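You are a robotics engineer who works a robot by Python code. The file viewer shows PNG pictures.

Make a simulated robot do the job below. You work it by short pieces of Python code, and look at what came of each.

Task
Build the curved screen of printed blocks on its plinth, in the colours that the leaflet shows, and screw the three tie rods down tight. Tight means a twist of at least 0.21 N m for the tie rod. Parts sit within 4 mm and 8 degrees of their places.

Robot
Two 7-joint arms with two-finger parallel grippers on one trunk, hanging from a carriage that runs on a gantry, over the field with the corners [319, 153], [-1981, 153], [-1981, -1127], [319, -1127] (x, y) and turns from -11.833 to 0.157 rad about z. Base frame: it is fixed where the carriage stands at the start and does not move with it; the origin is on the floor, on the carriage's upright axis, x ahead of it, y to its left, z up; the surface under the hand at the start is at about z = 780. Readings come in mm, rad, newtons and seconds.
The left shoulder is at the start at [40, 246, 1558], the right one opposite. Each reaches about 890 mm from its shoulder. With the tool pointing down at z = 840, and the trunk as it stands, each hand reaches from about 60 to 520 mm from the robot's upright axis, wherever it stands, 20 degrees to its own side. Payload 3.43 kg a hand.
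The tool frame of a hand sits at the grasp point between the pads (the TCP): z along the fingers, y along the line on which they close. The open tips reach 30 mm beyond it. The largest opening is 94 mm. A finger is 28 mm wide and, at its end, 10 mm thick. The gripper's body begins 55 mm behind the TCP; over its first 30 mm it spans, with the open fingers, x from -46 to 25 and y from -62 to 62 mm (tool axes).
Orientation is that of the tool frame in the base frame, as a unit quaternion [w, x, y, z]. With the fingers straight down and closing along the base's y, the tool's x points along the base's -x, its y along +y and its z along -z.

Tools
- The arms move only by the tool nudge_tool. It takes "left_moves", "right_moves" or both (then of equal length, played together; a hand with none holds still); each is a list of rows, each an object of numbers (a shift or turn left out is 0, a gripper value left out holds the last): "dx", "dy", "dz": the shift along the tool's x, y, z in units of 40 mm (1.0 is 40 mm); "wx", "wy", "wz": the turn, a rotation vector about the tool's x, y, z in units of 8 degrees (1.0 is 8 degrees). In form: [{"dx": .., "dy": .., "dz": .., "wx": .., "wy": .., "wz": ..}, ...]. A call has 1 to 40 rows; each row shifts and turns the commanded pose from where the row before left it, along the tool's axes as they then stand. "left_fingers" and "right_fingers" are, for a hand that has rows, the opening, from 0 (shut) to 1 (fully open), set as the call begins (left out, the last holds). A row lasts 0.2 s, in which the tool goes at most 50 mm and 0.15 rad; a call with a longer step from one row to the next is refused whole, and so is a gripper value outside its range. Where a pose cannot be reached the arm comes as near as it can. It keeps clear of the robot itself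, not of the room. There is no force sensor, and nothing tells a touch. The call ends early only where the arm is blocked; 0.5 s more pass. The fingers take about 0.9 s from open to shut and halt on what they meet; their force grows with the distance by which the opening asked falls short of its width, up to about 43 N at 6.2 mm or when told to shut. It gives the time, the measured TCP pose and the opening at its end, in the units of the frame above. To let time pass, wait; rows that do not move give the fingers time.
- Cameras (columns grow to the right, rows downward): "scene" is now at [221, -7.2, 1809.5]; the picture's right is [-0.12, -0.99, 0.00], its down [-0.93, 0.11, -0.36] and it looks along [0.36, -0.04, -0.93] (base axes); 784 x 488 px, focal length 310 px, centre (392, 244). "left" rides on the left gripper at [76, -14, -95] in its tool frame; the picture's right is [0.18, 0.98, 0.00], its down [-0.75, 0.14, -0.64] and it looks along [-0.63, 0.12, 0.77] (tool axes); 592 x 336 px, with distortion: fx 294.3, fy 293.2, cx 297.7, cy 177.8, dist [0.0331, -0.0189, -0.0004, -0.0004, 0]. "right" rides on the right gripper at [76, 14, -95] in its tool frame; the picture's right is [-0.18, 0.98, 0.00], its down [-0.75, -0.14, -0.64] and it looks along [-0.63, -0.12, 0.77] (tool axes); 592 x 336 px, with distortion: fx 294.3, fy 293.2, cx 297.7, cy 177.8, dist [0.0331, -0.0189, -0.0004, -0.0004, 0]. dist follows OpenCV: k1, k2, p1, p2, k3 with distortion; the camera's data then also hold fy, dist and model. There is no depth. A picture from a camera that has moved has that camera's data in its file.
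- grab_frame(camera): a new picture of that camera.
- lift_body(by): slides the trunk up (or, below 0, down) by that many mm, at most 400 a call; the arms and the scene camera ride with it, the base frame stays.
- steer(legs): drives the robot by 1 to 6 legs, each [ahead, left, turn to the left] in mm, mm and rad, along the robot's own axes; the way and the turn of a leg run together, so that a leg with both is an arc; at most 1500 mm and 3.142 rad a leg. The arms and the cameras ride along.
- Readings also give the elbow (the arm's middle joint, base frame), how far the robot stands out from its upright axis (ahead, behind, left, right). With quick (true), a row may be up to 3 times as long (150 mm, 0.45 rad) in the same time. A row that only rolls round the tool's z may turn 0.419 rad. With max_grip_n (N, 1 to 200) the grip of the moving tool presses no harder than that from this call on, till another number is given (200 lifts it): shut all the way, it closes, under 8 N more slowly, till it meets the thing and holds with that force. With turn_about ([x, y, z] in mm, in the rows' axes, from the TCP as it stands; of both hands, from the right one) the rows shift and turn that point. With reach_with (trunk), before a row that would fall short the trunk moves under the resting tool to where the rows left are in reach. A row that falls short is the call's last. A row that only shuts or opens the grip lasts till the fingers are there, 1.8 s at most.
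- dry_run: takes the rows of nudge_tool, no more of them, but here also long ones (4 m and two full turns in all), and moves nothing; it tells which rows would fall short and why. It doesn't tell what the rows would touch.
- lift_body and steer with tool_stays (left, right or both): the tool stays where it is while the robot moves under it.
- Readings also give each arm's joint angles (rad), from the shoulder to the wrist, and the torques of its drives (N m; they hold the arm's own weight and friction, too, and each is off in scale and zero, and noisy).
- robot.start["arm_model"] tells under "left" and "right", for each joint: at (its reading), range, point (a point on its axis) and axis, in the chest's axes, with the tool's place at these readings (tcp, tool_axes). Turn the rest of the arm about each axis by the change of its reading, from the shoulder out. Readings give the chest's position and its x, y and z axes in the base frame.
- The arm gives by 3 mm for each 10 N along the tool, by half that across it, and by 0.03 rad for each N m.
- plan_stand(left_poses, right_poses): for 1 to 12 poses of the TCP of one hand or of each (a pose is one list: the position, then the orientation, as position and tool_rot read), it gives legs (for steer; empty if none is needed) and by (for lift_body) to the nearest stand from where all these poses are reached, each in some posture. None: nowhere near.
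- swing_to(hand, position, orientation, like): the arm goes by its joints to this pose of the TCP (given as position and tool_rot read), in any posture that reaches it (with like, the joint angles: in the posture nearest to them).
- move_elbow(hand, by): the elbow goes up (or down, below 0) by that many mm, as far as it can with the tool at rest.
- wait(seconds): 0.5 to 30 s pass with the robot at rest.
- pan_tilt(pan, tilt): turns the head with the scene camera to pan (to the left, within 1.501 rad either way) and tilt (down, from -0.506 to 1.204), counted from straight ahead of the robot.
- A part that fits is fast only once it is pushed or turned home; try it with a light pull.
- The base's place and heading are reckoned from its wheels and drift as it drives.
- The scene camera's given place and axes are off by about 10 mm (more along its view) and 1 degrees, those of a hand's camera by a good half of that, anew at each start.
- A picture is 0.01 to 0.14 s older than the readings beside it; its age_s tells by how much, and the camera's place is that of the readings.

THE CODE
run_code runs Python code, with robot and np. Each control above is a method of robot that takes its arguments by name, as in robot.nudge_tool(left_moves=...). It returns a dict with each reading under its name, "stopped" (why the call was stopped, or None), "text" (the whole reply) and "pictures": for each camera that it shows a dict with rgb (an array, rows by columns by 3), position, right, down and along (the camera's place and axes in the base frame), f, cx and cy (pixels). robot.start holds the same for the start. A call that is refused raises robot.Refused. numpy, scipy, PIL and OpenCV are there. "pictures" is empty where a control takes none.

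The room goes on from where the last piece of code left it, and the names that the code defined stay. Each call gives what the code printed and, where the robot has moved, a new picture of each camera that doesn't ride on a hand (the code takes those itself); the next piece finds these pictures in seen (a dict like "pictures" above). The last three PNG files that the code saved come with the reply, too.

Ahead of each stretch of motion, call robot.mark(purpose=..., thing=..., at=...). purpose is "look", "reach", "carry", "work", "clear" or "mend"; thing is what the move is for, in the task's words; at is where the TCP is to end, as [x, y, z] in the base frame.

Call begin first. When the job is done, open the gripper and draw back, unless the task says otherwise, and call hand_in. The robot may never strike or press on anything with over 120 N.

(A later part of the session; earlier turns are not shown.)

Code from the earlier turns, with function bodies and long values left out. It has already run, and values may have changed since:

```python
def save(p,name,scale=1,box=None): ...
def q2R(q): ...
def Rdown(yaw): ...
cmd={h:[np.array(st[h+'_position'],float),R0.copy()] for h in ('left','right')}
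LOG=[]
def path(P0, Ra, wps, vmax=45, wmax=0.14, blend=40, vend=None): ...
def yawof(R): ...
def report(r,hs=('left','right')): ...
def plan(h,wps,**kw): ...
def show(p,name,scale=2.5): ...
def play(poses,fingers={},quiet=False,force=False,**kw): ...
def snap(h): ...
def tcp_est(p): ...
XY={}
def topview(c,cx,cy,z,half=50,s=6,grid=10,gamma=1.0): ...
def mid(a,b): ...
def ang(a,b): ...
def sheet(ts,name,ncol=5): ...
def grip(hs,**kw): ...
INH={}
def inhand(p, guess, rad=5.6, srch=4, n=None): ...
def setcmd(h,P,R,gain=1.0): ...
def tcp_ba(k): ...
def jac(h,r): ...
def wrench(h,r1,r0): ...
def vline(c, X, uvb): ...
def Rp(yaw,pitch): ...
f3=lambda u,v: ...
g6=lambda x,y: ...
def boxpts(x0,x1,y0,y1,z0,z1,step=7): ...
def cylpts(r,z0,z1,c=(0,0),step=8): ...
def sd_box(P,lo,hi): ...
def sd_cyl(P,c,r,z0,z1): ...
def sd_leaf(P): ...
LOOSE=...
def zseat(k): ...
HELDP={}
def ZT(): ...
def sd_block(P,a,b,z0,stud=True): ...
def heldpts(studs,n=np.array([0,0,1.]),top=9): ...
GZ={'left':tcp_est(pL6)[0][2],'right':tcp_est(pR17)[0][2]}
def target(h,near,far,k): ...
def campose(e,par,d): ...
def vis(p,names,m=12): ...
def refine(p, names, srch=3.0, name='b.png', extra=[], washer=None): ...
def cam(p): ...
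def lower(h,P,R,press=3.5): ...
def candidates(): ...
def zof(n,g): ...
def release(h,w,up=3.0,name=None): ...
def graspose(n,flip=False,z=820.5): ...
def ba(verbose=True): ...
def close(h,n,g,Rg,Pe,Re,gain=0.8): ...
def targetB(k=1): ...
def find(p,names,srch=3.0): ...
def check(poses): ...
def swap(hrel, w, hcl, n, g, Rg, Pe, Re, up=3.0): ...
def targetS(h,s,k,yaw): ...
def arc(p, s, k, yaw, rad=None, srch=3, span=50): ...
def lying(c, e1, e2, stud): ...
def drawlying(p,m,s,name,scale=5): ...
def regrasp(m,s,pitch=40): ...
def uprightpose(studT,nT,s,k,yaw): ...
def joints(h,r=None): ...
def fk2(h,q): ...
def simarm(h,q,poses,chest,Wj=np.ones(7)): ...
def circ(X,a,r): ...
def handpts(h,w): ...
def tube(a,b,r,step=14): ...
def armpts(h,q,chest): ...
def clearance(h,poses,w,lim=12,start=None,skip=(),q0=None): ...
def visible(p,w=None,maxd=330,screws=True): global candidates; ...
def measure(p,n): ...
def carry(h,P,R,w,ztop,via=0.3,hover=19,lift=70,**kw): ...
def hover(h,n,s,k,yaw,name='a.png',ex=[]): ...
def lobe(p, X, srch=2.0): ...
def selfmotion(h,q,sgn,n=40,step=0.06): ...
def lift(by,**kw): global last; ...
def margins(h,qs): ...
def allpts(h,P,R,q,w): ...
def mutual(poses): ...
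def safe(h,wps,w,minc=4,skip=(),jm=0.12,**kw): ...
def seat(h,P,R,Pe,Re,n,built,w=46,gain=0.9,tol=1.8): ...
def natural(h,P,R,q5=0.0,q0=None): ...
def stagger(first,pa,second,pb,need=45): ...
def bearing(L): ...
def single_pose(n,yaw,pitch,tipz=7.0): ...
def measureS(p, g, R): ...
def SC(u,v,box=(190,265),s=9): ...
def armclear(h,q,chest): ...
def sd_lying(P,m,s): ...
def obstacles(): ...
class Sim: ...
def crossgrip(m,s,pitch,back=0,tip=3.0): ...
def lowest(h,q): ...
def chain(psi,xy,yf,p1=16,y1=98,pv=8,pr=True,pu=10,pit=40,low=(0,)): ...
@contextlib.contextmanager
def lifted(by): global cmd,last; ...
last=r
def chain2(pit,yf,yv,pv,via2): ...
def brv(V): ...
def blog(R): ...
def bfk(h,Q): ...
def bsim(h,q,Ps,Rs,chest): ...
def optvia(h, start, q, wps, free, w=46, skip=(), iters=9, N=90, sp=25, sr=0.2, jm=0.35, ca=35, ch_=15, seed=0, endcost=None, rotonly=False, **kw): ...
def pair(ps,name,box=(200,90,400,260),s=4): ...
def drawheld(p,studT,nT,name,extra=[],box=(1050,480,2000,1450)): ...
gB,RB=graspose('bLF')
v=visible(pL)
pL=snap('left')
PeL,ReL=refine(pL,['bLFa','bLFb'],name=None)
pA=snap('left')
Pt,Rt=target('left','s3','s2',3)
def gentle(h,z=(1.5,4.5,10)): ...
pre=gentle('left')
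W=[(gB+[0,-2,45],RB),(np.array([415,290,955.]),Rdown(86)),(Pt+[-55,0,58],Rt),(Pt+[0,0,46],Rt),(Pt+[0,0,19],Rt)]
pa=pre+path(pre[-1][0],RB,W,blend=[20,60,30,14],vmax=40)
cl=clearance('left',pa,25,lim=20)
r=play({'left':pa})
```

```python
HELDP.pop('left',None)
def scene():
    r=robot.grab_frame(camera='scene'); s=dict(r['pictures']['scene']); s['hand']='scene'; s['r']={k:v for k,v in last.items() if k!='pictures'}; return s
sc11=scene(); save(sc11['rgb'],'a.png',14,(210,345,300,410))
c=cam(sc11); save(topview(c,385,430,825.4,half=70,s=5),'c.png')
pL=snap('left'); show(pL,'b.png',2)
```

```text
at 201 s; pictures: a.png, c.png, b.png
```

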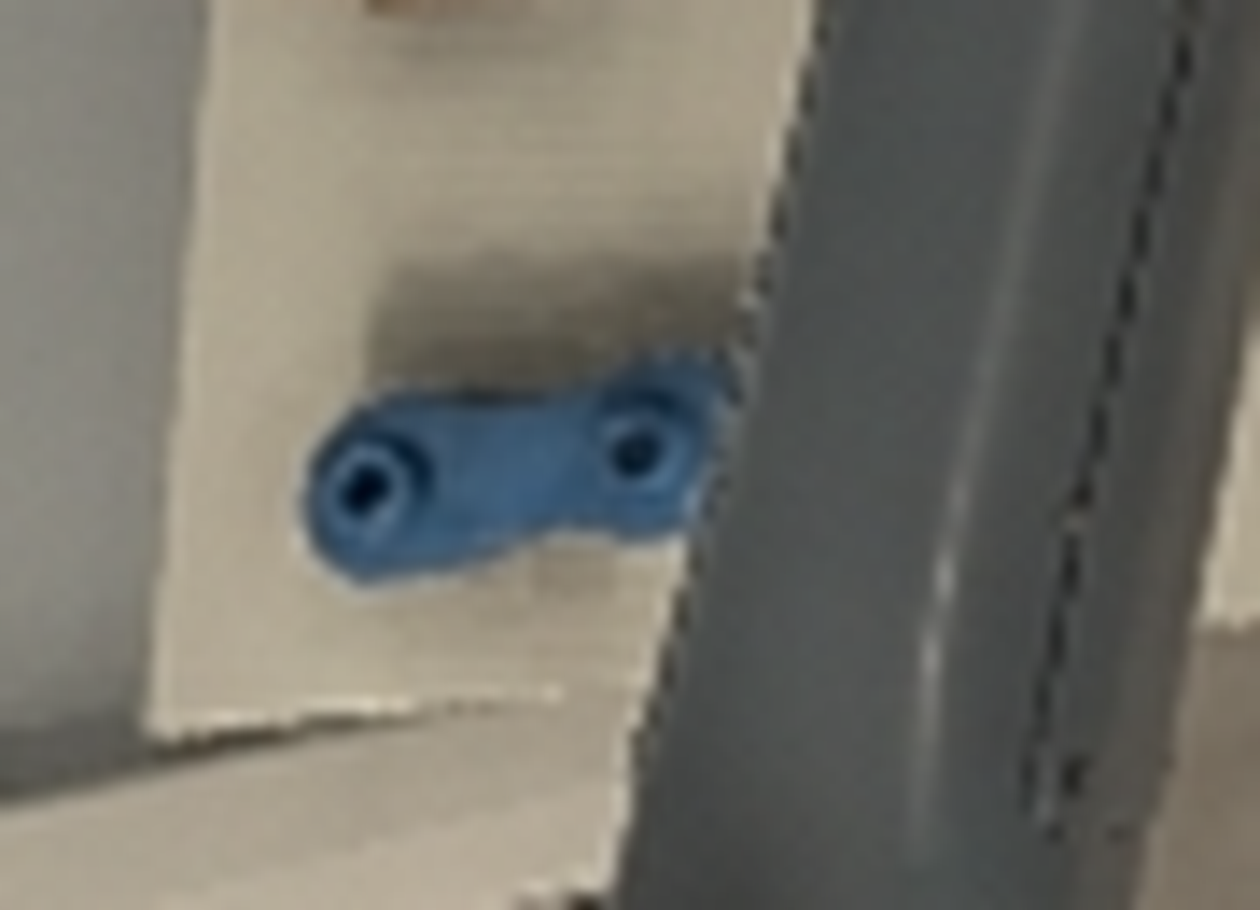

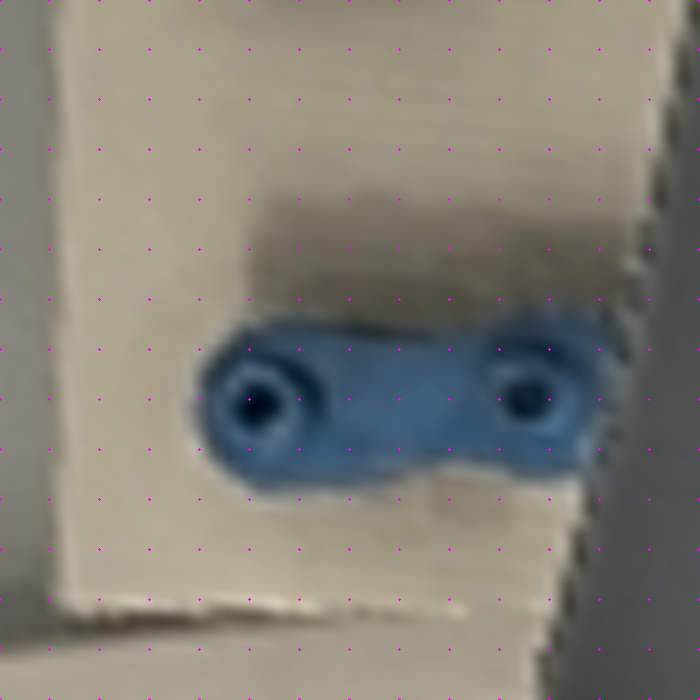

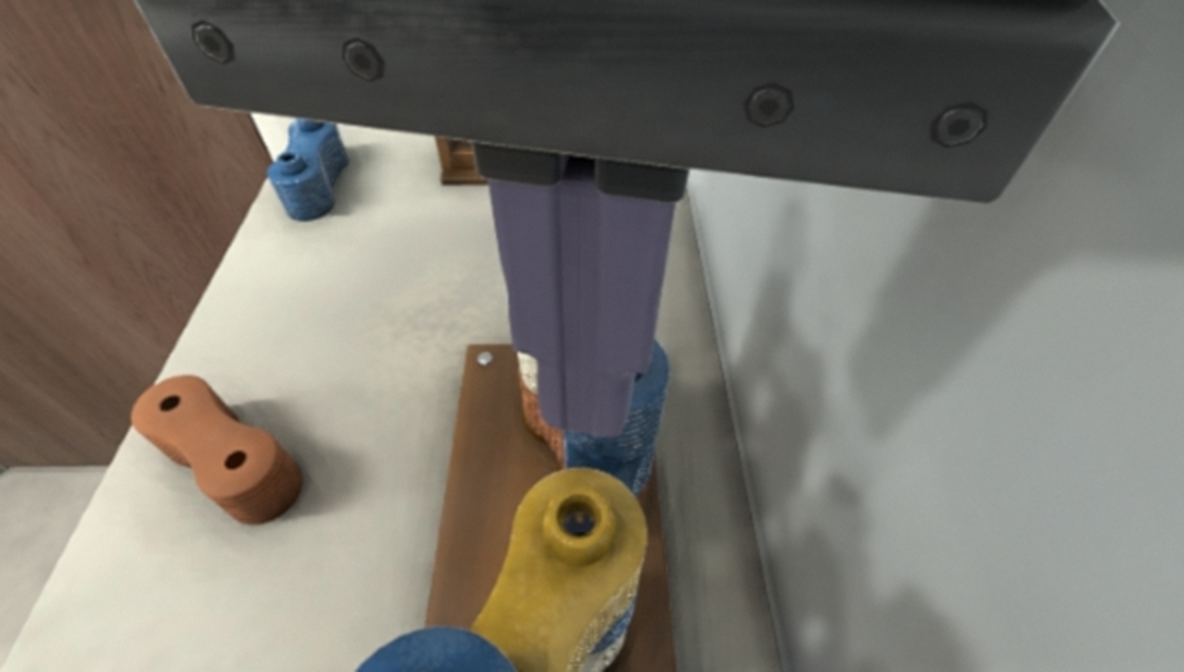

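```python
XY['bLFa']=np.array([385-(405-349.5)/5,430-(257-349.5)/5]); XY['bLFb']=np.array([385-(399-349.5)/5,430-(526-349.5)/5]); LOOSE['bLF']=('bLFa','bLFb'); print(XY['bLFa'],XY['bLFb'])
gB,RB=graspose('bLF',z=819.5); Pn=cmd['left'][0]
W=[(Pn+[-8,0,28],Rt),(Pt+[-70,15,55],Rt),(np.array([410,290,950.]),Rdown(86)),(gB+[0,0,62],RB),(gB+[0,0,45],RB)]
pa=safe('left',W,46,minc=8,jm=0.24,blend=[14,30,60,15]); print(clearance('left',pa,46,lim=30))
robot.mark(purpose='mend',thing='blue block that slipped',at=gB.tolist())
r=play({'left':pa},{'left':46})
pL=snap('left'); PeL,ReL=refine(pL,['bLFa','bLFb'],srch=4); show(pL,'a.png',2)
```

```text
[373.9 448.5] [375.1 394.7]
left 12 rows; clearance [] end q [-0.39  0.05  0.56  1.58 -0.69 -1.18  1.73] margin 0.27 j6
[(19.7, 'fingers', 'bLF', 'row 11'), (29.8, 'body', 'wall', 'row 0'), (35.3, 'arm', 'wall', 'row 0')]
left pos [372.9 421.8 864.3] d [-1.6  0.2 -0.2] drot(deg) [-0.08  0.24 -0.71] yaw 90.6 w 45.6 elb [88.5, 286.9, 1196.0] q [-0.398, 0.075, 0.543, 1.574, -0.731, -1.173, 1.784]
 t 203.4 chest [154.5, -0.0, 1517.2] stopped None
refined [373.29 420.88 864.26] shift [ 0.44 -0.47 -0.43 -0.12 -0.02 -0.39] res {'bLFa': 0.95, 'bLFb': 0.55} vs cmd [-1.21 -0.72 -0.24]
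at 203 s; pictures: scene, b.png, a.png
```

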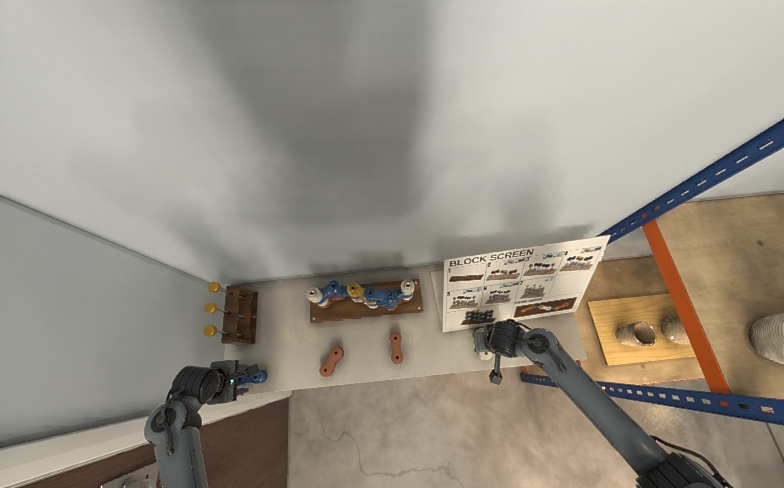

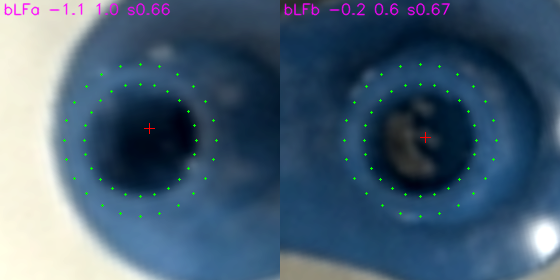

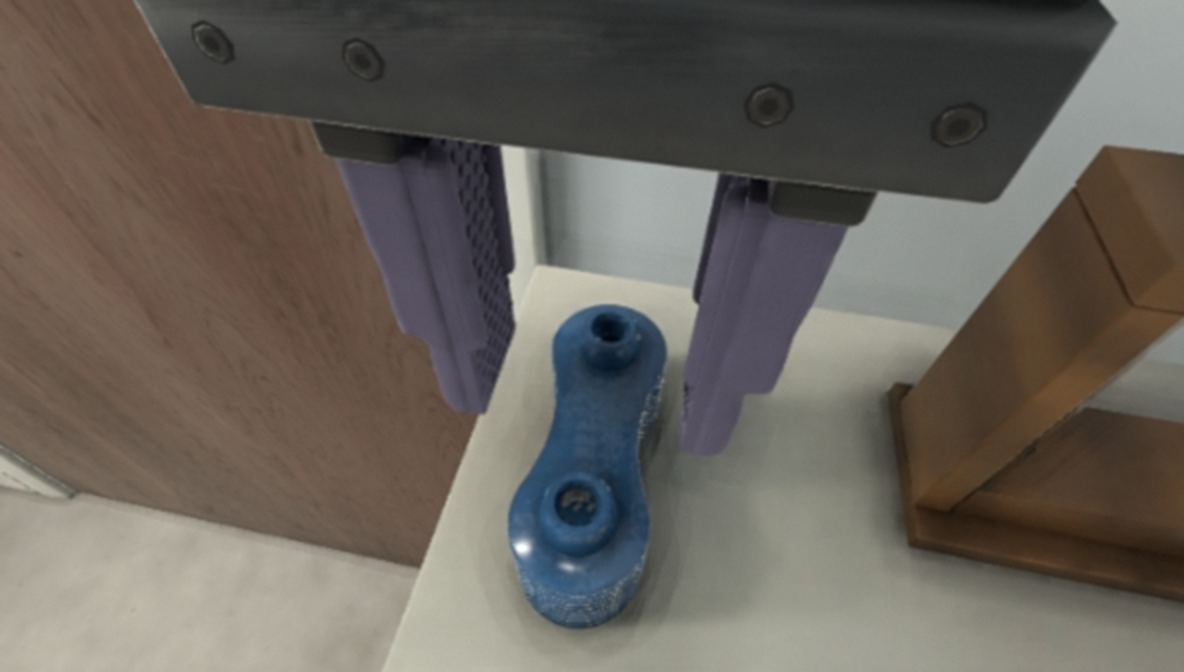

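```python
setcmd('left',PeL,ReL,0.8); RB=Rdown(yawof(RB)+0.7)
pa=safe('left',[(gB+[0,0,20],RB),(gB,RB)],46,minc=3,skip=('bLF',),vmax=22)
r=play({'left':pa},quiet=True)
pL=snap('left'); PeL,ReL=refine(pL,['bLFa','bLFb'],name=None)
assert np.abs(PeL-gB).max()<3
r=grip(['left'],quiet=True,max_grip_n=25); print(r['left_width'],r['clock'])
pA=snap('left'); LOOSE.pop('bLF'); GZ['left']=0.5*(tcp_est(pA)[0][2]+gB[2]); measure(pA,'bLF'); print(GZ)
robot.mark(purpose='carry',thing='blue block to course 4, s2-s3',at=Pt.tolist())
r=play({'left':gentle('left',(1,3,6,9))},force=True)
pB=snap('left'); sheet(measure(pB,'bLF'),'b.png'); pair([pA,pB],'a.png',box=(200,70,420,320),s=3)
```

```text
left 4 rows; clearance [(9.4, 'fingers', 'table', 'row 3')] end q [-0.38  0.14  0.43  1.41 -0.57 -1.04  1.75] margin 0.49 j2
refined [374.82 421.83 819.96] shift [-0.33  0.17 -0.2  -0.14 -0.01 -0.45] res {'bLFa': 0.75, 'bLFb': 0.5} vs cmd [0.32 0.23 0.46]
25.4 206.0
 in hand [[27.5, 0.2, -5.1], [-26.5, -0.2, -5.1]] L 53.9
{'left': np.float64(820.3744128169826), 'right': np.float64(820.68811337069)}
left pos [374.4 422.3 828.6] d [-0.1  0.7  0.1] drot(deg) [ 0.33 -0.16  0.29] yaw 92.3 w 25.4 elb [96.4, 300.9, 1196.1] q [-0.384, 0.126, 0.45, 1.447, -0.578, -1.068, 1.744]
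 t 207.2 chest [154.5, -0.0, 1517.2] stopped None
 in hand [[27.5, 0.1, -5.1], [-26.5, -0.2, -5.1]] L 54.1
at 207 s; pictures: scene, b.png, a.png
```

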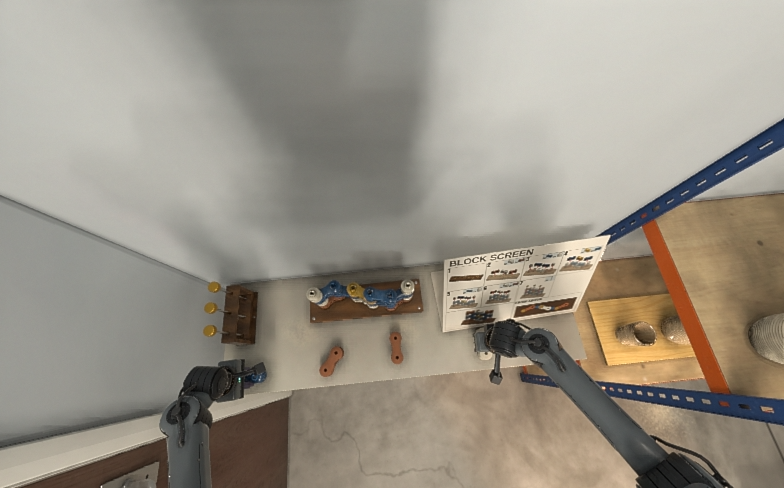

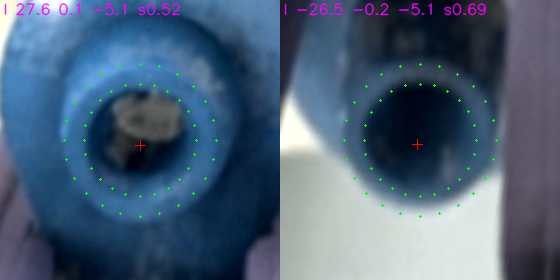

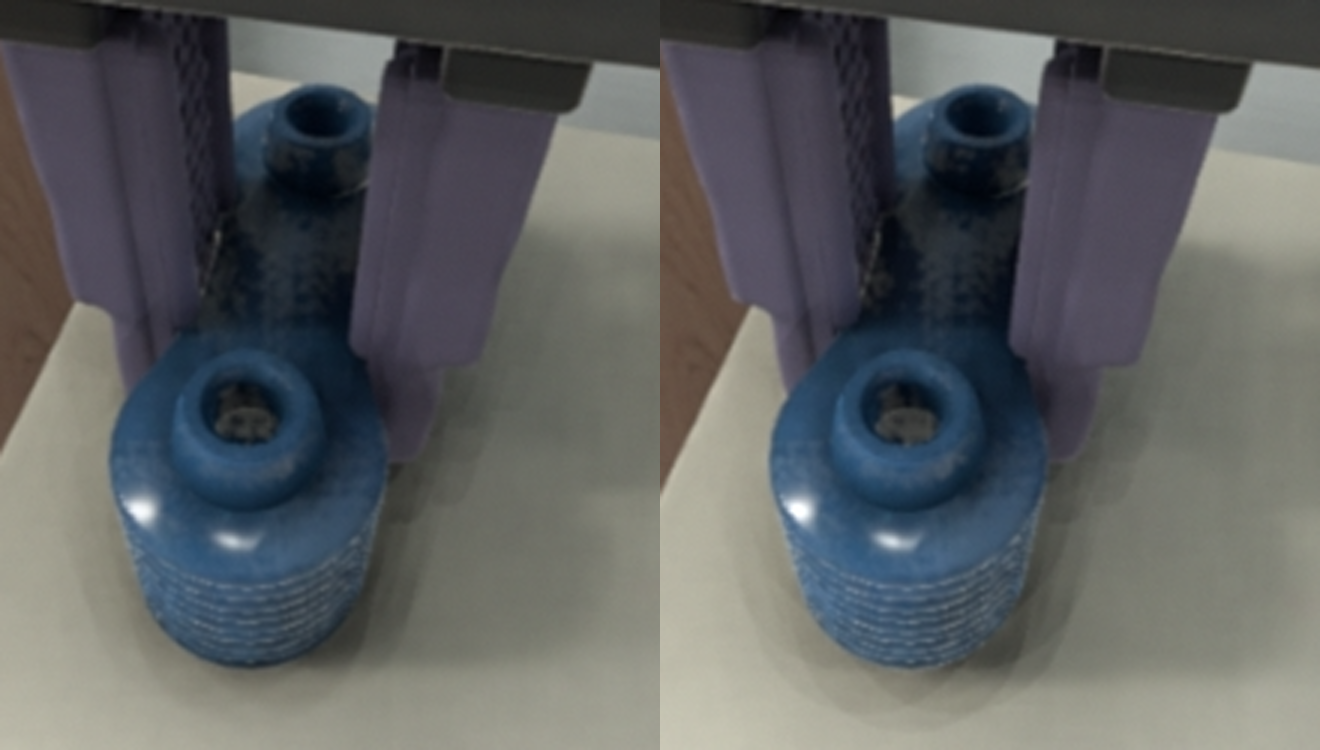

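```python
Pt,Rt=target('left','s3','s2',3); P0=cmd['left'][0]
pa=safe('left',[(np.array([415,375,842.]),Rdown(90)),(np.array([440,310,905.]),Rdown(87))],25,minc=6,jm=0.24,vmax=28,blend=30)
r=play({'left':pa},quiet=True); print(r['left_width']); assert r['left_width']>20,'lost'
W=[(np.array([470,220,985.]),Rdown(83)),(Pt+[-50,0,56],Rt),(Pt+[0,0,46],Rt),(Pt+[0,0,19],Rt)]
pa=safe('left',W,25,minc=10,jm=0.24,vmax=36,blend=[50,30,14])
r=play({'left':pa})
p,Pe,Re=hover('left','bLF','s3',3,yawof(Rt),'a.png')
```

```text
left 7 rows; clearance [(10.1, 'held', 'table', 'row 0')] end q [-0.36  0.02  0.26  1.74 -0.55 -1.37  1.82] margin 0.42 j2
25.4
left 11 rows; clearance [] end q [ 0.06 -0.03 -0.2   1.55 -0.47 -1.62  2.04] margin 0.28 j6
left pos [585.8 125.3 975.9] d [1.76 2.35 0.23] drot(deg) [-0.18 -0.14  0.21] yaw 78.4 w 25.1 elb [246.2, 230.9, 1176.7] q [0.063, -0.035, -0.195, 1.545, -0.456, -1.614, 2.019]
 t 211.6 chest [154.5, -0.0, 1517.0] stopped None
 in hand [[27.9, 1.1, -5.1], [-26.1, -0.2, -5.1]] L 55.6
refined [586.28 124.23 976.12] shift [-0.02 -0.6  -0.12 -0.12 -0.05  0.11] res {'cLf': 0.1} vs cmd [2.24 1.28 0.44]
 rim offset [-0.4  3.2] 0.25
at 212 s; pictures: scene, b.png, a.png
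```

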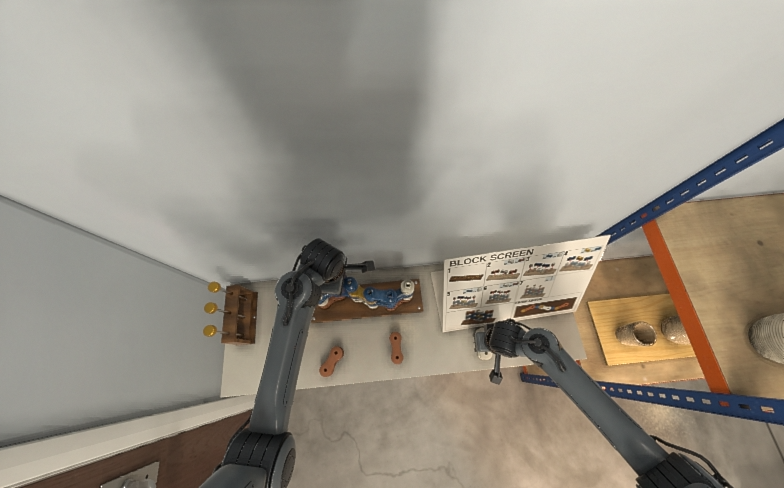

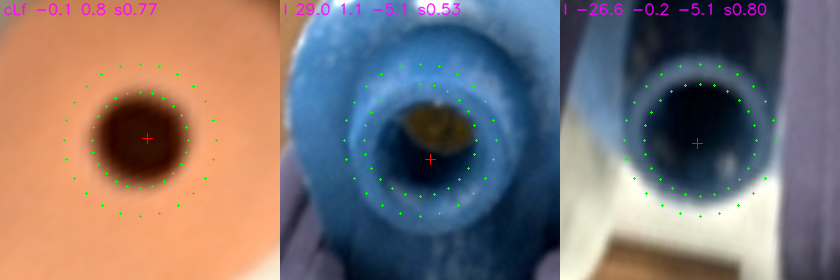

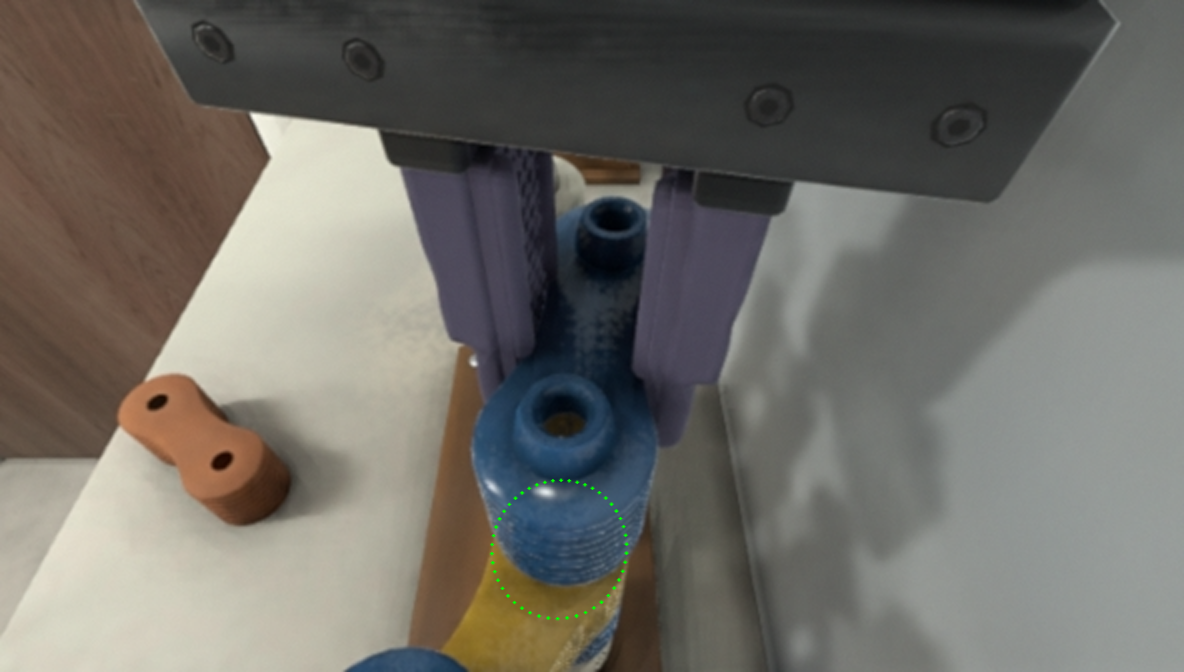

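```python
INH['left']=np.array([[27.5,0.1,-5.06],[-26.5,-0.2,-5.06]]); Pt,Rt=target('left','s3','s2',3); setcmd('left',Pe,Re,0.85)
robot.mark(purpose='carry',thing='blue block to course 4, s2-s3',at=Pt.tolist())
p=seat('left',Pt,Rt,Pe,Re,'bLF',('s2','s3',3)); show(p,'a.png',2)
# plan: left to its cap, right with the white cap to s3-s4
for flip in (False,True):
    g,Rg=graspose('cL',flip); print('cL',g,yawof(Rg))
print(ang('s3','s4'),ang('s4','s3'),ang('s1','s2'),ang('s2','s1'),ang('s6','s5'),ang('cMf','cMn'))
report(last)
```

```text
left seat: est-target [0.86 1.02 0.28]
 moved in hand [-0.1 -0.   0. ]
left open 46.2
cL [396.51 183.34 820.5 ] -36.08175734983423
cL [396.51 183.34 820.5 ] 143.91824265016578
61.73199215082772 -118.26800784917228 114.34719839743175 -65.65280160256826 -65.79578847046976 -0.6838431389703634
left pos [584.5 123.9 956.9] d [0.46 0.98 0.73] drot(deg) [ 0.31 -0.19  0.21] yaw 78.4 w 46.2 elb [249.1, 235.9, 1183.8] q [0.073, -0.005, -0.241, 1.487, -0.431, -1.557, 2.037]
right pos [ 401.  -265.3  820.3] d [-1.05 -0.04 -0.2 ] drot(deg) [ 0.11 -0.12 -0.22] yaw -4.0 w 24.7 elb [152.2, -398.5, 1217.2] q [-0.239, 0.511, -0.438, 1.496, -0.604, -0.949, 1.161]
 t 213.2 chest [154.6, -0.0, 1516.9] stopped None
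at 213 s; pictures: scene, a.png
```

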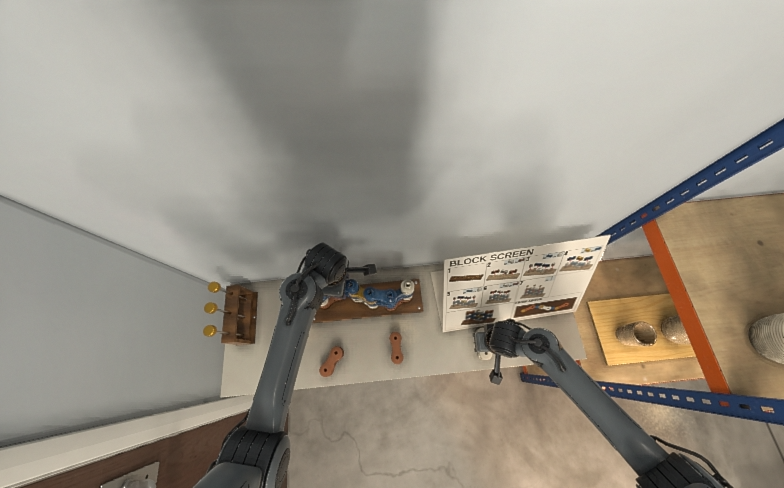

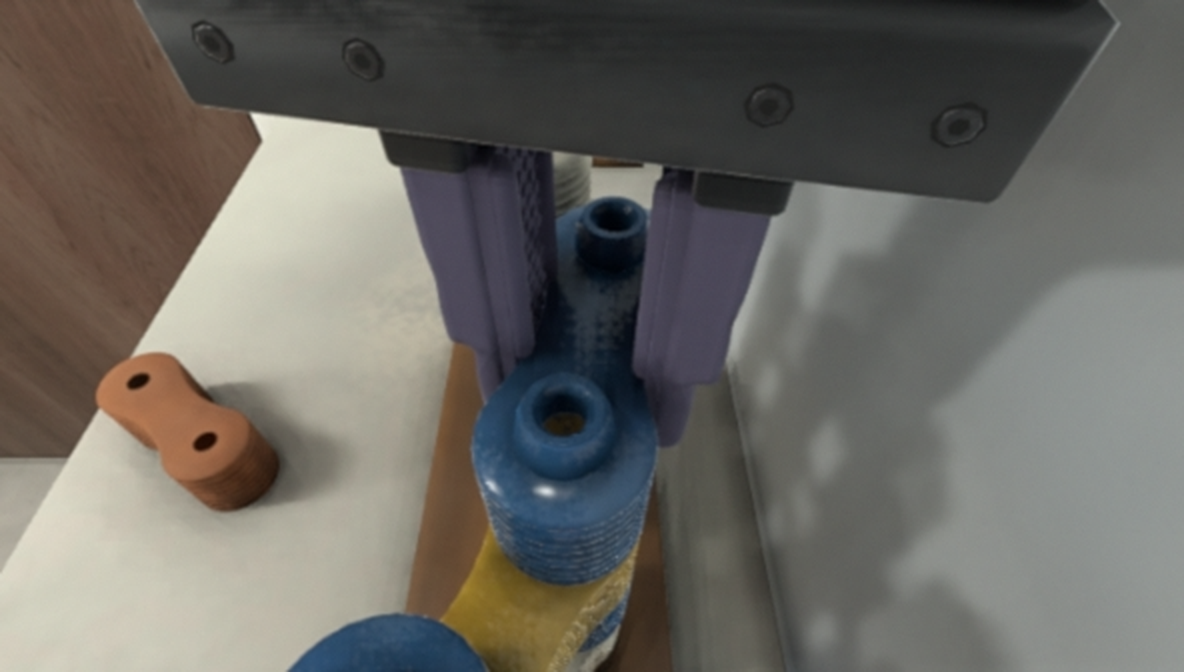

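```python
def capchain(by):
  with lifted(by):
    PW,RW2=target('right','s4','s3',4); P0=cmd['right'][0]
    S=Sim('right')
    S.go('cW',[(np.array([385,-200,930.]),Rdown(5)),(np.array([430,-60,1020.]),Rdown(35)),(PW+[-30,-15,52],RW2),(PW+[0,0,42],RW2),(PW+[0,0,19],RW2)],25,blend=[60,60,25,12]); print([q.round(2) for q in clearance.q[::3]])
    S.go('seat',[(PW,RW2)],25)
    gM,RM=graspose('cM')
    S.go('cM',[(PW+[0,0,50],RW2),(np.array([440,10,1020.]),Rdown(30)),(gM+[0,0,45],RM),(gM,RM)],46,skip=('cM',),blend=[14,60,20])
    P56=np.r_[mid('s5','s6'),PW[2]]; R56=Rdown(ang('s6','s5'))
    S.go('s56',[(gM+[0,0,60],RM),(np.array([450,-20,1020.]),Rdown(-40)),(P56+[0,0,45],R56),(P56,R56)],25,skip=('cM',),blend=[30,60,14])
    S=Sim('left'); gc,Rc=graspose('cL'); Pn=cmd['left'][0]
    S.go('cL',[(Pn+[-10,0,20],Rt),(np.array([470,170,1010.]),Rdown(40)),(np.array([400,183,900.]),Rdown(-25)),(gc+[0,0,45],Rc),(gc,Rc)],46,skip=('cL',),blend=[10,60,40,15]); print([q.round(2) for q in clearance.q[::3]])
    P12=np.r_[mid('s1','s2'),PW[2]]; R12=Rdown(ang('s2','s1'))
    S.go('s12',[(gc+[0,0,60],Rc),(np.array([470,180,1020.]),Rdown(-55)),(P12+[0,0,45],R12),(P12,R12)],25,skip=('cL',),blend=[30,60,14])
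capchain(45)
```

```text
cW         12 [ 0.44 -0.16 -0.69  1.04 -1.06 -1.39  0.66] m 0.19 j5 []
[array([-0.26,  0.51, -0.45,  1.57, -0.64, -1.01,  1.17]), array([-0.24,  0.33, -0.43,  1.8 , -0.98, -1.34,  1.18]), array([-0.12, -0.09, -0.33,  1.69, -1.27, -1.7 ,  0.88]), array([ 0.29, -0.21, -0.49,  1.23, -1.24, -1.62,  0.7 ])]
seat       1 [ 0.46 -0.14 -0.76  0.99 -0.98 -1.31  0.63] m 0.26 j2 [(0.2, 'held', 'bLF', 'row 0'), (0.2, 'held', 'bRR', 'row 0'), (9.1, 'fingers', 'bLF', 'row 0'), (9.1, 'fingers', 'bRR', 'row 0')]
cM         12 [ 0.19  0.1  -1.11  1.   -0.38 -0.97  1.42] m 0.19 j2 [(-0.0, 'held', 'table', 'row 11'), (7.7, 'held', 'bLF', 'row 0'), (7.7, 'held', 'bRR', 'row 0')]
s56        12 [ 0.08 -0.03 -0.5   1.45 -0.29 -1.53  1.94] m 0.35 j2 [(0.2, 'held', 'bRR', 'row 11'), (0.2, 'held', 'wS1', 'row 11'), (9.1, 'fingers', 'bRR', 'row 11'), (9.1, 'fingers', 'wS1', 'row 11')]
cL         17 [ 0.04  0.49 -0.96  1.29 -0.48 -0.85  0.75] m 0.37 j2 []
[array([ 0.02, -0.03, -0.2 ,  1.59, -0.46, -1.62,  2.01]), array([-0.16, -0.01, -0.11,  1.76, -0.69, -1.61,  1.72]), array([-0.25,  0.08, -0.11,  1.79, -0.88, -1.5 ,  1.51]), array([-0.22,  0.31, -0.32,  1.72, -0.92, -1.3 ,  1.38]), array([-0.12,  0.5 , -0.64,  1.63, -0.76, -1.1 ,  1.12]), array([ 0.03,  0.51, -0.94,  1.36, -0.51, -0.88,  0.78])]
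s12        10 [ 0.62  0.5  -1.05  1.37 -1.29 -0.76  0.95] m 0.00 j5 [(3.3, 'arm', 'wall', 'row 7'), (9.2, 'fingers', 'bLF', 'row 9'), (9.2, 'fingers', 'wS2', 'row 9')]
at 213 s; pictures: none, as the robot has not moved
```

```python
print(np.round(LOG[60][0]['left_joint angles'],2),yawof(q2R(LOG[60][0]['left_tool_rot'])),np.round(LOG[57][0]['right_joint angles'],2),yawof(q2R(LOG[57][0]['right_tool_rot'])))
with lifted(45):
    S=Sim('left'); gc,Rc=graspose('cL',True); Pn=cmd['left'][0]
    S.go('cL',[(Pn+[-10,0,20],Rt),(np.array([470,170,1010.]),Rdown(105)),(np.array([400,183,900.]),Rdown(140)),(gc+[0,0,45],Rc),(gc,Rc)],46,skip=('cL',),blend=[10,60,40,15]); print([q.round(2) for q in clearance.q[::3]])
    P12=np.r_[mid('s1','s2'),992.8]; R12=Rdown(ang('s1','s2'))
    S.go('s12',[(gc+[0,0,60],Rc),(np.array([470,180,1020.]),Rdown(125)),(P12+[0,0,45],R12),(P12,R12)],25,skip=('cL',),blend=[30,60,14]); print([q.round(2) for q in clearance.q[::3]]); print(clearance('left',[(P12,R12)],25,lim=40,start=(P12+[0,0,20],R12),q0=S.q))
    PW,RW2=target('right','s4','s3',4)
    W=[(np.array([385,-200,930.]),Rdown(5)),(np.array([430,-60,1020.]),Rdown(35)),(PW+[-30,-15,52],RW2),(PW+[0,0,42],RW2),(PW+[0,0,19],RW2)]
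    WR=optvia('right',cmd['right'],last['right_joint angles'],W,[0,1],w=25,ca=35,iters=7,N=80,sr=0.18,sp=20,jm=0.33,ch_=25,blend=[60,60,25,12])
    S=Sim('right'); S.go('cW',WR,25,blend=[60,60,25,12]); print([q.round(2) for q in clearance.q[::3]])
```

```text
[ 0.   -0.01 -0.15  1.58 -0.15 -1.57  2.29] 114.24037357907557 [ 1.06 -0.13 -1.82  0.97 -1.14 -0.32  1.59] 61.848968542755614
cL         12 [-0.32  0.05 -0.25  1.32  0.05 -1.    2.72] m 0.28 j7 []
[array([ 0.02, -0.03, -0.21,  1.59, -0.44, -1.62,  2.03]), array([-0.24,  0.05, -0.2 ,  1.82, -0.3 , -1.58,  2.27]), array([-0.38,  0.12, -0.25,  1.79, -0.1 , -1.39,  2.54]), array([-0.39,  0.08, -0.25,  1.52,  0.06, -1.13,  2.71])]
s12        10 [ 0.    0.   -0.15  1.54 -0.2  -1.55  2.35] m 0.29 j7 [(9.1, 'fingers', 'bLF', 'row 9'), (9.1, 'fingers', 'wS2', 'row 9')]
[array([-0.36,  0.06, -0.25,  1.43,  0.06, -1.07,  2.72]), array([-0.38,  0.1 , -0.24,  1.8 , -0.03, -1.41,  2.62]), array([-0.14,  0.01, -0.15,  1.79, -0.18, -1.65,  2.4 ]), array([ 0.  ,  0.  , -0.15,  1.54, -0.2 , -1.55,  2.35])]
[(9.1, 'fingers', 'bLF', 'row 0'), (9.1, 'fingers', 'wS2', 'row 0'), (15.3, 'camera', 'wall', 'row 0'), (34.0, 'body', 'wall', 'row 0'), (38.4, 'fingers', 'bLM', 'row 0'), (40.2, 'arm', 'wall', 'row 0')]
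opt cost 18.0 margin 0.21 arm 35 handviol 0.0 len 11.0 [([386.0, -186.0, 931.0], 9, [-0.25, 0.02]), ([415.0, -37.0, 1020.0], 41, [-0.35, 0.15])]
cW         13 [ 0.24 -0.18 -0.67  1.23 -0.16 -1.53 -0.23] m 0.22 j2 []
[array([-0.26,  0.55, -0.52,  1.59, -0.5 , -0.97,  1.13]), array([-0.03,  0.67, -1.18,  1.88,  0.19, -1.21,  0.77]), array([ 0.26,  0.44, -1.41,  1.87,  0.19, -1.54,  0.53]), array([ 0.09, -0.  , -0.8 ,  1.6 , -0.11, -1.63, -0.09]), array([ 0.24, -0.18, -0.67,  1.23, -0.16, -1.53, -0.23])]
at 213 s; pictures: none, as the robot has not moved
```

```python
for by in (20,45,70):
  with lifted(by):
    ch=np.array(last['chest position'])
    for dz in (42,19,0):
        q=simarm('right',[0.24,-0.18,-0.67,1.23,-0.16,-1.53,-0.23],[(PW+[0,0,dz],RW2)],ch)[0]
        qs=selfmotion('right',q,1,30,0.12)[::-1]+[q]+selfmotion('right',q,-1,30,0.12)
        print(by,dz,[(round(x[4],1),round(x[1],2),round(x[5],2)) for x in np.array(qs)[::4].tolist()])
```

```text
20 42 [(-1.5, -0.26, -1.59), (-1.2, -0.26, -1.66), (-0.8, -0.24, -1.67), (-0.4, -0.21, -1.67), (-0.1, -0.19, -1.67), (0.3, -0.19, -1.67), (0.7, -0.2, -1.67), (1.0, -0.25, -1.66), (1.3, -0.32, -1.63)]
20 19 [(-1.2, -0.09, -0.35), (-1.3, -0.07, -0.62), (-1.4, -0.09, -0.9), (-1.4, -0.13, -1.19), (-1.3, -0.19, -1.43), (-1.0, -0.2, -1.55), (-0.7, -0.2, -1.59), (-0.3, -0.19, -1.6), (0.0, -0.19, -1.6), (0.4, -0.2, -1.6), (0.7, -0.25, -1.59), (1.1, -0.32, -1.54)]
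20 0 [(-1.1, -0.14, -0.23), (-1.2, -0.09, -0.49), (-1.3, -0.09, -0.76), (-1.3, -0.11, -1.04), (-1.2, -0.14, -1.29), (-1.0, -0.17, -1.45), (-0.7, -0.18, -1.52), (-0.3, -0.18, -1.54), (0.0, -0.19, -1.55), (0.4, -0.22, -1.54), (0.7, -0.28, -1.51), (1.0, -0.37, -1.44)]
45 42 [(-1.2, -0.1, -0.34), (-1.3, -0.07, -0.6), (-1.4, -0.09, -0.88), (-1.4, -0.13, -1.17), (-1.3, -0.18, -1.41), (-1.0, -0.2, -1.54), (-0.7, -0.2, -1.58), (-0.3, -0.19, -1.6), (0.0, -0.19, -1.6), (0.4, -0.21, -1.59), (0.7, -0.25, -1.58), (1.1, -0.32, -1.53)]
45 19 [(-1.1, -0.15, -0.2), (-1.2, -0.1, -0.45), (-1.3, -0.09, -0.72), (-1.3, -0.1, -1.0), (-1.2, -0.14, -1.25), (-1.0, -0.16, -1.42), (-0.7, -0.17, -1.5), (-0.3, -0.18, -1.53), (0.0, -0.19, -1.53), (0.4, -0.23, -1.52), (0.7, -0.29, -1.49), (1.0, -0.38, -1.41)]
45 0 [(-1.0, -0.2, -0.11), (-1.1, -0.14, -0.34), (-1.2, -0.11, -0.61), (-1.2, -0.11, -0.88), (-1.1, -0.12, -1.14), (-1.0, -0.14, -1.33), (-0.7, -0.16, -1.43), (-0.3, -0.18, -1.47), (0.0, -0.2, -1.48), (0.4, -0.24, -1.46), (0.7, -0.32, -1.42)]
70 42 [(-1.1, -0.16, -0.19), (-1.2, -0.11, -0.44), (-1.3, -0.09, -0.71), (-1.3, -0.1, -0.99), (-1.2, -0.13, -1.24), (-1.0, -0.16, -1.41), (-0.7, -0.17, -1.49), (-0.3, -0.18, -1.52), (0.0, -0.19, -1.53), (0.4, -0.23, -1.52), (0.7, -0.29, -1.48), (1.0, -0.39, -1.4)]
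70 19 [(-1.0, -0.22, -0.08), (-1.1, -0.15, -0.31), (-1.2, -0.12, -0.57), (-1.2, -0.11, -0.85), (-1.1, -0.12, -1.1), (-0.9, -0.14, -1.3), (-0.7, -0.16, -1.4), (-0.3, -0.18, -1.45), (0.0, -0.2, -1.46), (0.4, -0.25, -1.44), (0.7, -0.33, -1.39)]
70 0 [(0.7, -0.39, -1.29), (0.4, -0.29, -1.37), (0.1, -0.23, -1.4), (-0.2, -0.18, -1.39), (-0.6, -0.16, -1.35), (-0.8, -0.14, -1.24), (-1.0, -0.13, -1.05), (-1.1, -0.13, -0.81), (-1.1, -0.15, -0.54), (-1.0, -0.19, -0.28), (-0.9, -0.25, -0.05)]
at 213 s; pictures: none, as the robot has not moved
```

```python
with lifted(68):
    PW,RW2=target('right','s4','s3',4)
    W=[(np.array([400,-190,950.]),Rp(8,8)),(np.array([470,-60,1030.]),Rp(38,8)),(PW+[-8,-30,46],Rdown(58)),(PW+[0,0,38],RW2),(PW+[0,0,19],RW2)]
    WR=optvia('right',cmd['right'],last['right_joint angles'],W,[0,1],w=25,ca=35,iters=8,N=80,sr=0.15,sp=18,jm=0.33,ch_=25,blend=[60,60,25,12])
    S=Sim('right'); S.go('cW',WR,25,blend=[60,60,25,12]); print([q.round(2) for q in clearance.q[::2]]); print(clearance('right',plan('right',WR,blend=[60,60,25,12]),25,lim=30))
    S.go('seat',[(PW,RW2)],25); gM,RM=graspose('cM')
    S.go('cM',[(PW+[0,0,45],RW2),(np.array([490,-10,1030.]),Rdown(30)),(gM+[0,0,60],RM),(gM,RM)],46,skip=('cM',),blend=[14,60,20]); print([q.round(2) for q in clearance.q[::2]])
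    S=Sim('left'); gc,Rc=graspose('cL',True); Pn=cmd['left'][0]
    S.go('cL',[(np.array([480,165,1015.]),Rdown(105)),(np.array([400,183,900.]),Rdown(140)),(gc+[0,0,45],Rc),(gc,Rc)],46,skip=('cL',),blend=[60,40,15])
    S.go('s12',[(gc+[0,0,60],Rc),(np.array([470,180,1020.]),Rdown(125)),(P12+[0,0,45],R12),(P12,R12)],25,skip=('cL',),blend=[30,60,14])
```

```text
opt cost 17.2 margin 0.26 arm 26 handviol 0.0 len 9.6 [([418.0, -177.0, 942.0], 13, [0.1, -0.01]), ([479.0, -47.0, 1017.0], 39, [-0.11, -0.06])]
cW         12 [ 0.49 -0.13 -0.8   0.96 -1.   -1.26  0.68] m 0.26 j2 []
[array([-0.22,  0.49, -0.44,  1.52, -0.68, -1.01,  1.16]), array([-0.14,  0.36, -0.43,  1.58, -0.95, -1.2 ,  1.17]), array([-0.05,  0.29, -0.54,  1.64, -1.01, -1.3 ,  1.11]), array([ 0.08,  0.19, -0.63,  1.61, -1.07, -1.36,  1.02]), array([ 0.26, -0.03, -0.6 ,  1.33, -1.2 , -1.44,  0.88]), array([ 0.47, -0.14, -0.76,  1.  , -1.06, -1.31,  0.71])]
[(13.4, 'held', 'bLF', 'row 11'), (13.4, 'held', 'bRR', 'row 11'), (22.4, 'fingers', 'bLF', 'row 11'), (22.4, 'fingers', 'bRR', 'row 11')]
seat       1 [ 0.51 -0.13 -0.86  0.9  -0.92 -1.19  0.64] m 0.27 j2 [(0.2, 'held', 'bLF', 'row 0'), (0.2, 'held', 'bRR', 'row 0'), (9.1, 'fingers', 'bLF', 'row 0'), (9.1, 'fingers', 'bRR', 'row 0')]
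cM         12 [ 0.2   0.04 -1.11  0.86 -0.31 -0.89  1.35] m 0.27 j2 [(-0.0, 'held', 'table', 'row 11'), (7.8, 'held', 'bRR', 'row 6'), (7.9, 'held', 'bLF', 'row 0')]
[array([ 0.49, -0.14, -0.79,  0.97, -1.02, -1.28,  0.69]), array([ 0.29, -0.11, -0.59,  1.24, -1.18, -1.49,  0.92]), array([ 0.13, -0.03, -0.55,  1.42, -1.13, -1.53,  1.08]), array([ 0.11,  0.11, -0.74,  1.44, -0.87, -1.37,  1.26]), array([ 0.13,  0.16, -0.98,  1.28, -0.52, -1.16,  1.38]), array([ 0.18,  0.07, -1.09,  0.94, -0.33, -0.94,  1.37])]
cL         11 [-0.27  0.03 -0.23  1.21  0.06 -0.93  2.69] m 0.31 j7 []
s12        10 [ 0.01  0.01 -0.17  1.47 -0.18 -1.48  2.34] m 0.32 j7 [(9.1, 'fingers', 'bLF', 'row 9'), (9.1, 'fingers', 'wS2', 'row 9')]
at 213 s; pictures: none, as the robot has not moved
```

```python
robot.mark(purpose='carry',thing='white cap to s3-s4',at=PW.tolist())
r=lift(68); assert r['right_width']>20,'lost'
pb=safe('right',WR,25,minc=8,jm=0.24,blend=[60,60,25,12],vmax=40)
pa=safe('left',[(np.array([480,185,1015.]),Rdown(105)),(np.array([400,185,900.]),Rdown(140)),(gc+[0,0,45],Rc)],46,minc=8,jm=0.24,blend=[60,40])
pb2=stagger('left',pa,'right',pb,need=50)
r=play({'left':pa,'right':pb2},max_grip_n=25)
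p,Pe,Re=hover('right','cW','s4',4,yawof(RW2),'a.png')
pL=snap('left'); v=visible(pL); print(v); PeL,ReL=refine(pL,v,name=None); show(pL,'c.png',2)
```

```text
left pos [ 583.8  123.4 1024.5] d [-0.24  0.48  0.33] drot(deg) [ 0.39 -0.12  0.37] yaw 78.6 w 46.2 elb [251.5, 239.1, 1250.2] q [0.075, -0.003, -0.234, 1.484, -0.483, -1.555, 2.082]
right pos [ 401.1 -265.1  886.3] d [-0.95  0.16 -2.2 ] drot(deg) [ 0.11 -0.12 -0.22] yaw -4.0 w 24.7 elb [154.3, -406.0, 1288.0] q [-0.23, 0.517, -0.452, 1.485, -0.6, -0.941, 1.168]
 t 214.6 chest [153.4, -0.4, 1585.0] stopped None
right 13 rows; clearance [] end q [ 0.5  -0.14 -0.81  0.95 -1.01 -1.25  0.69] margin 0.25 j5
left 10 rows; clearance [] end q [-0.35  0.07 -0.25  1.43  0.05 -1.07  2.72] margin 0.28 j7
delay 0 gap (np.float64(55.5), 12)
left pos [396.6 184.8 865.7] d [0.09 1.46 0.2 ] drot(deg) [0.11 0.33 0.08] yaw 144.0 w 46.2 elb [101.9, 238.4, 1258.1] q [-0.361, -0.002, -0.194, 1.421, 0.15, -1.066, 2.559]
right pos [ 566.9   72.4 1011.6] d [ 1.47  0.1  -0.39] drot(deg) [0.1  0.06 0.02] yaw 61.8 w 24.7 elb [372.8, -179.6, 1304.4] q [0.49, -0.133, -0.799, 0.96, -1.005, -1.258, 0.679]
 t 217.6 chest [153.5, -0.6, 1584.7] stopped None
 in hand [[26.7, -0.0, 4.4], [-27.3, -0.1, 4.4]] L 53.3
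no marks [ 0.5   0.18 -0.24]
 rim offset [3.5 3.5] 0.46
['cLf', 'cLn']
refined [397.89 183.19 865.68] shift [ 1.78 -0.9  -0.18 -0.03 -0.05 -0.05] res {'cLf': 0.15, 'cLn': 0.1} vs cmd [ 1.38 -0.15  0.18]
at 218 s; pictures: scene, b.png, a.png, c.png
```

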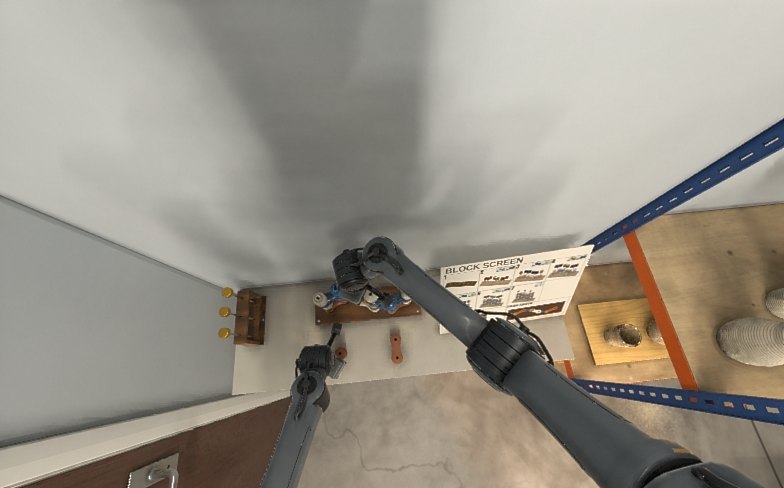

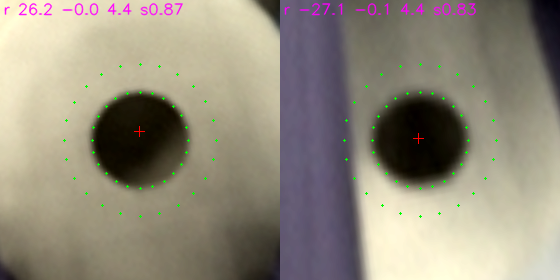

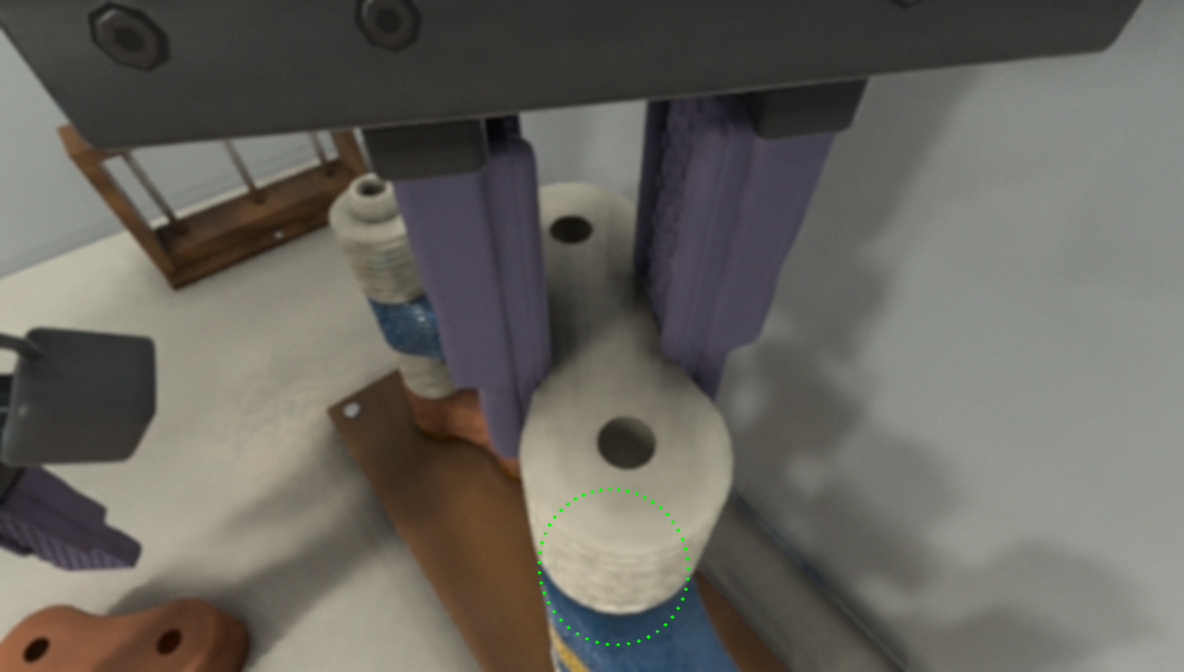

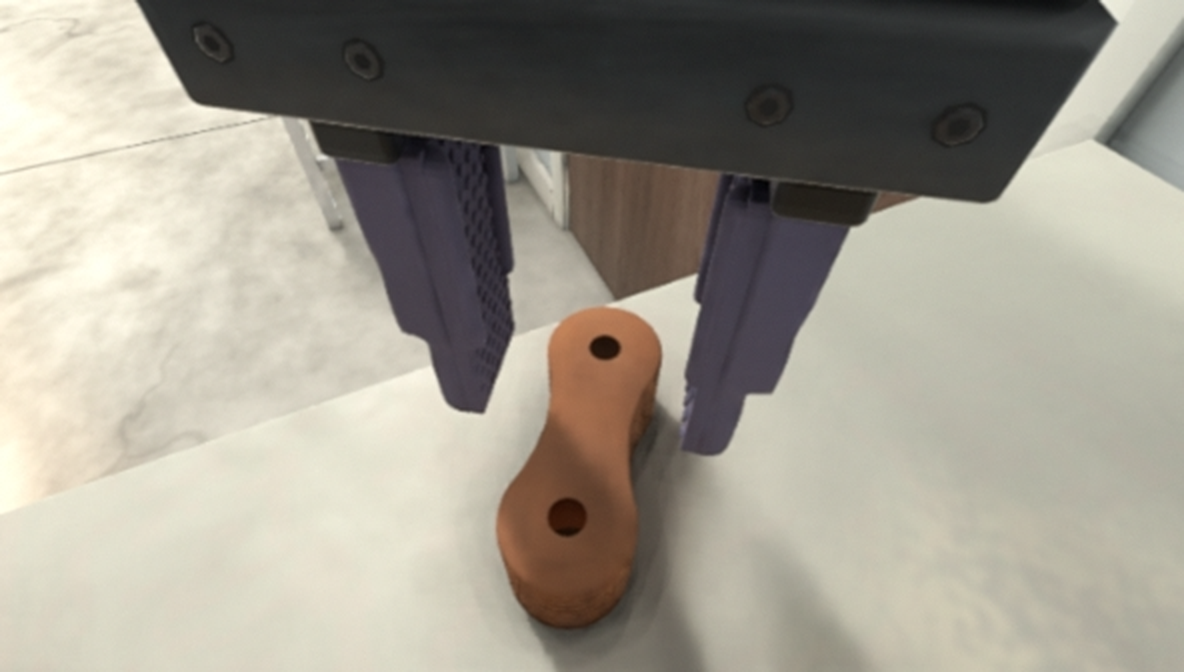

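```python
Pe,Re=refine(p,['s1_4','kFL'])
assert np.abs(Pe-cmd['right'][0]).max()<3.5
PW,RW2=target('right','s4','s3',4); setcmd('right',Pe,Re,0.85); setcmd('left',PeL,ReL,0.8); gc[2]=820
pa=safe('left',[(gc+[0,0,20],Rc),(gc,Rc)],46,minc=3,skip=('cL',),vmax=22)
robot.mark(purpose='carry',thing='white cap to s3-s4',at=PW.tolist())
r=play({'left':pa,'right':[(PW+[0,0,z],RW2) for z in (12,6,1,-3)]},quiet=True)
p=snap('right'); print('seat',tcp_est(p)[0]-PW); oi,_=inhand(p,INH['right'],rad=4.8); print(oi-INH['right']); show(p,'a.png',2)
pL=snap('left'); PeL,ReL=refine(pL,['cLf','cLn'],name=None)
```

```text
refined [ 566.24   70.97 1011.86] shift [ 0.31 -1.51  0.11 -0.37  0.38  0.13] res {'s1_4': 0.35, 'kFL': 0.8} vs cmd [ 0.81 -1.33 -0.13]
left 4 rows; clearance [(9.9, 'fingers', 'table', 'row 3')] end q [-0.28 -0.03 -0.16  1.2   0.12 -0.93  2.57] margin 0.38 j2
seat [ 0.15  0.95 -0.09]
[[-0.6 -0.1  0. ]
 [ 0.3  0.1  0. ]]
refined [396.38 184.04 819.36] shift [ 1.18  0.11  0.29  0.06  0.08 -0.07] res {'cLf': 0.2, 'cLn': 0.25} vs cmd [-0.13  0.7  -0.64]
at 219 s; pictures: scene, b.png, a.png
```

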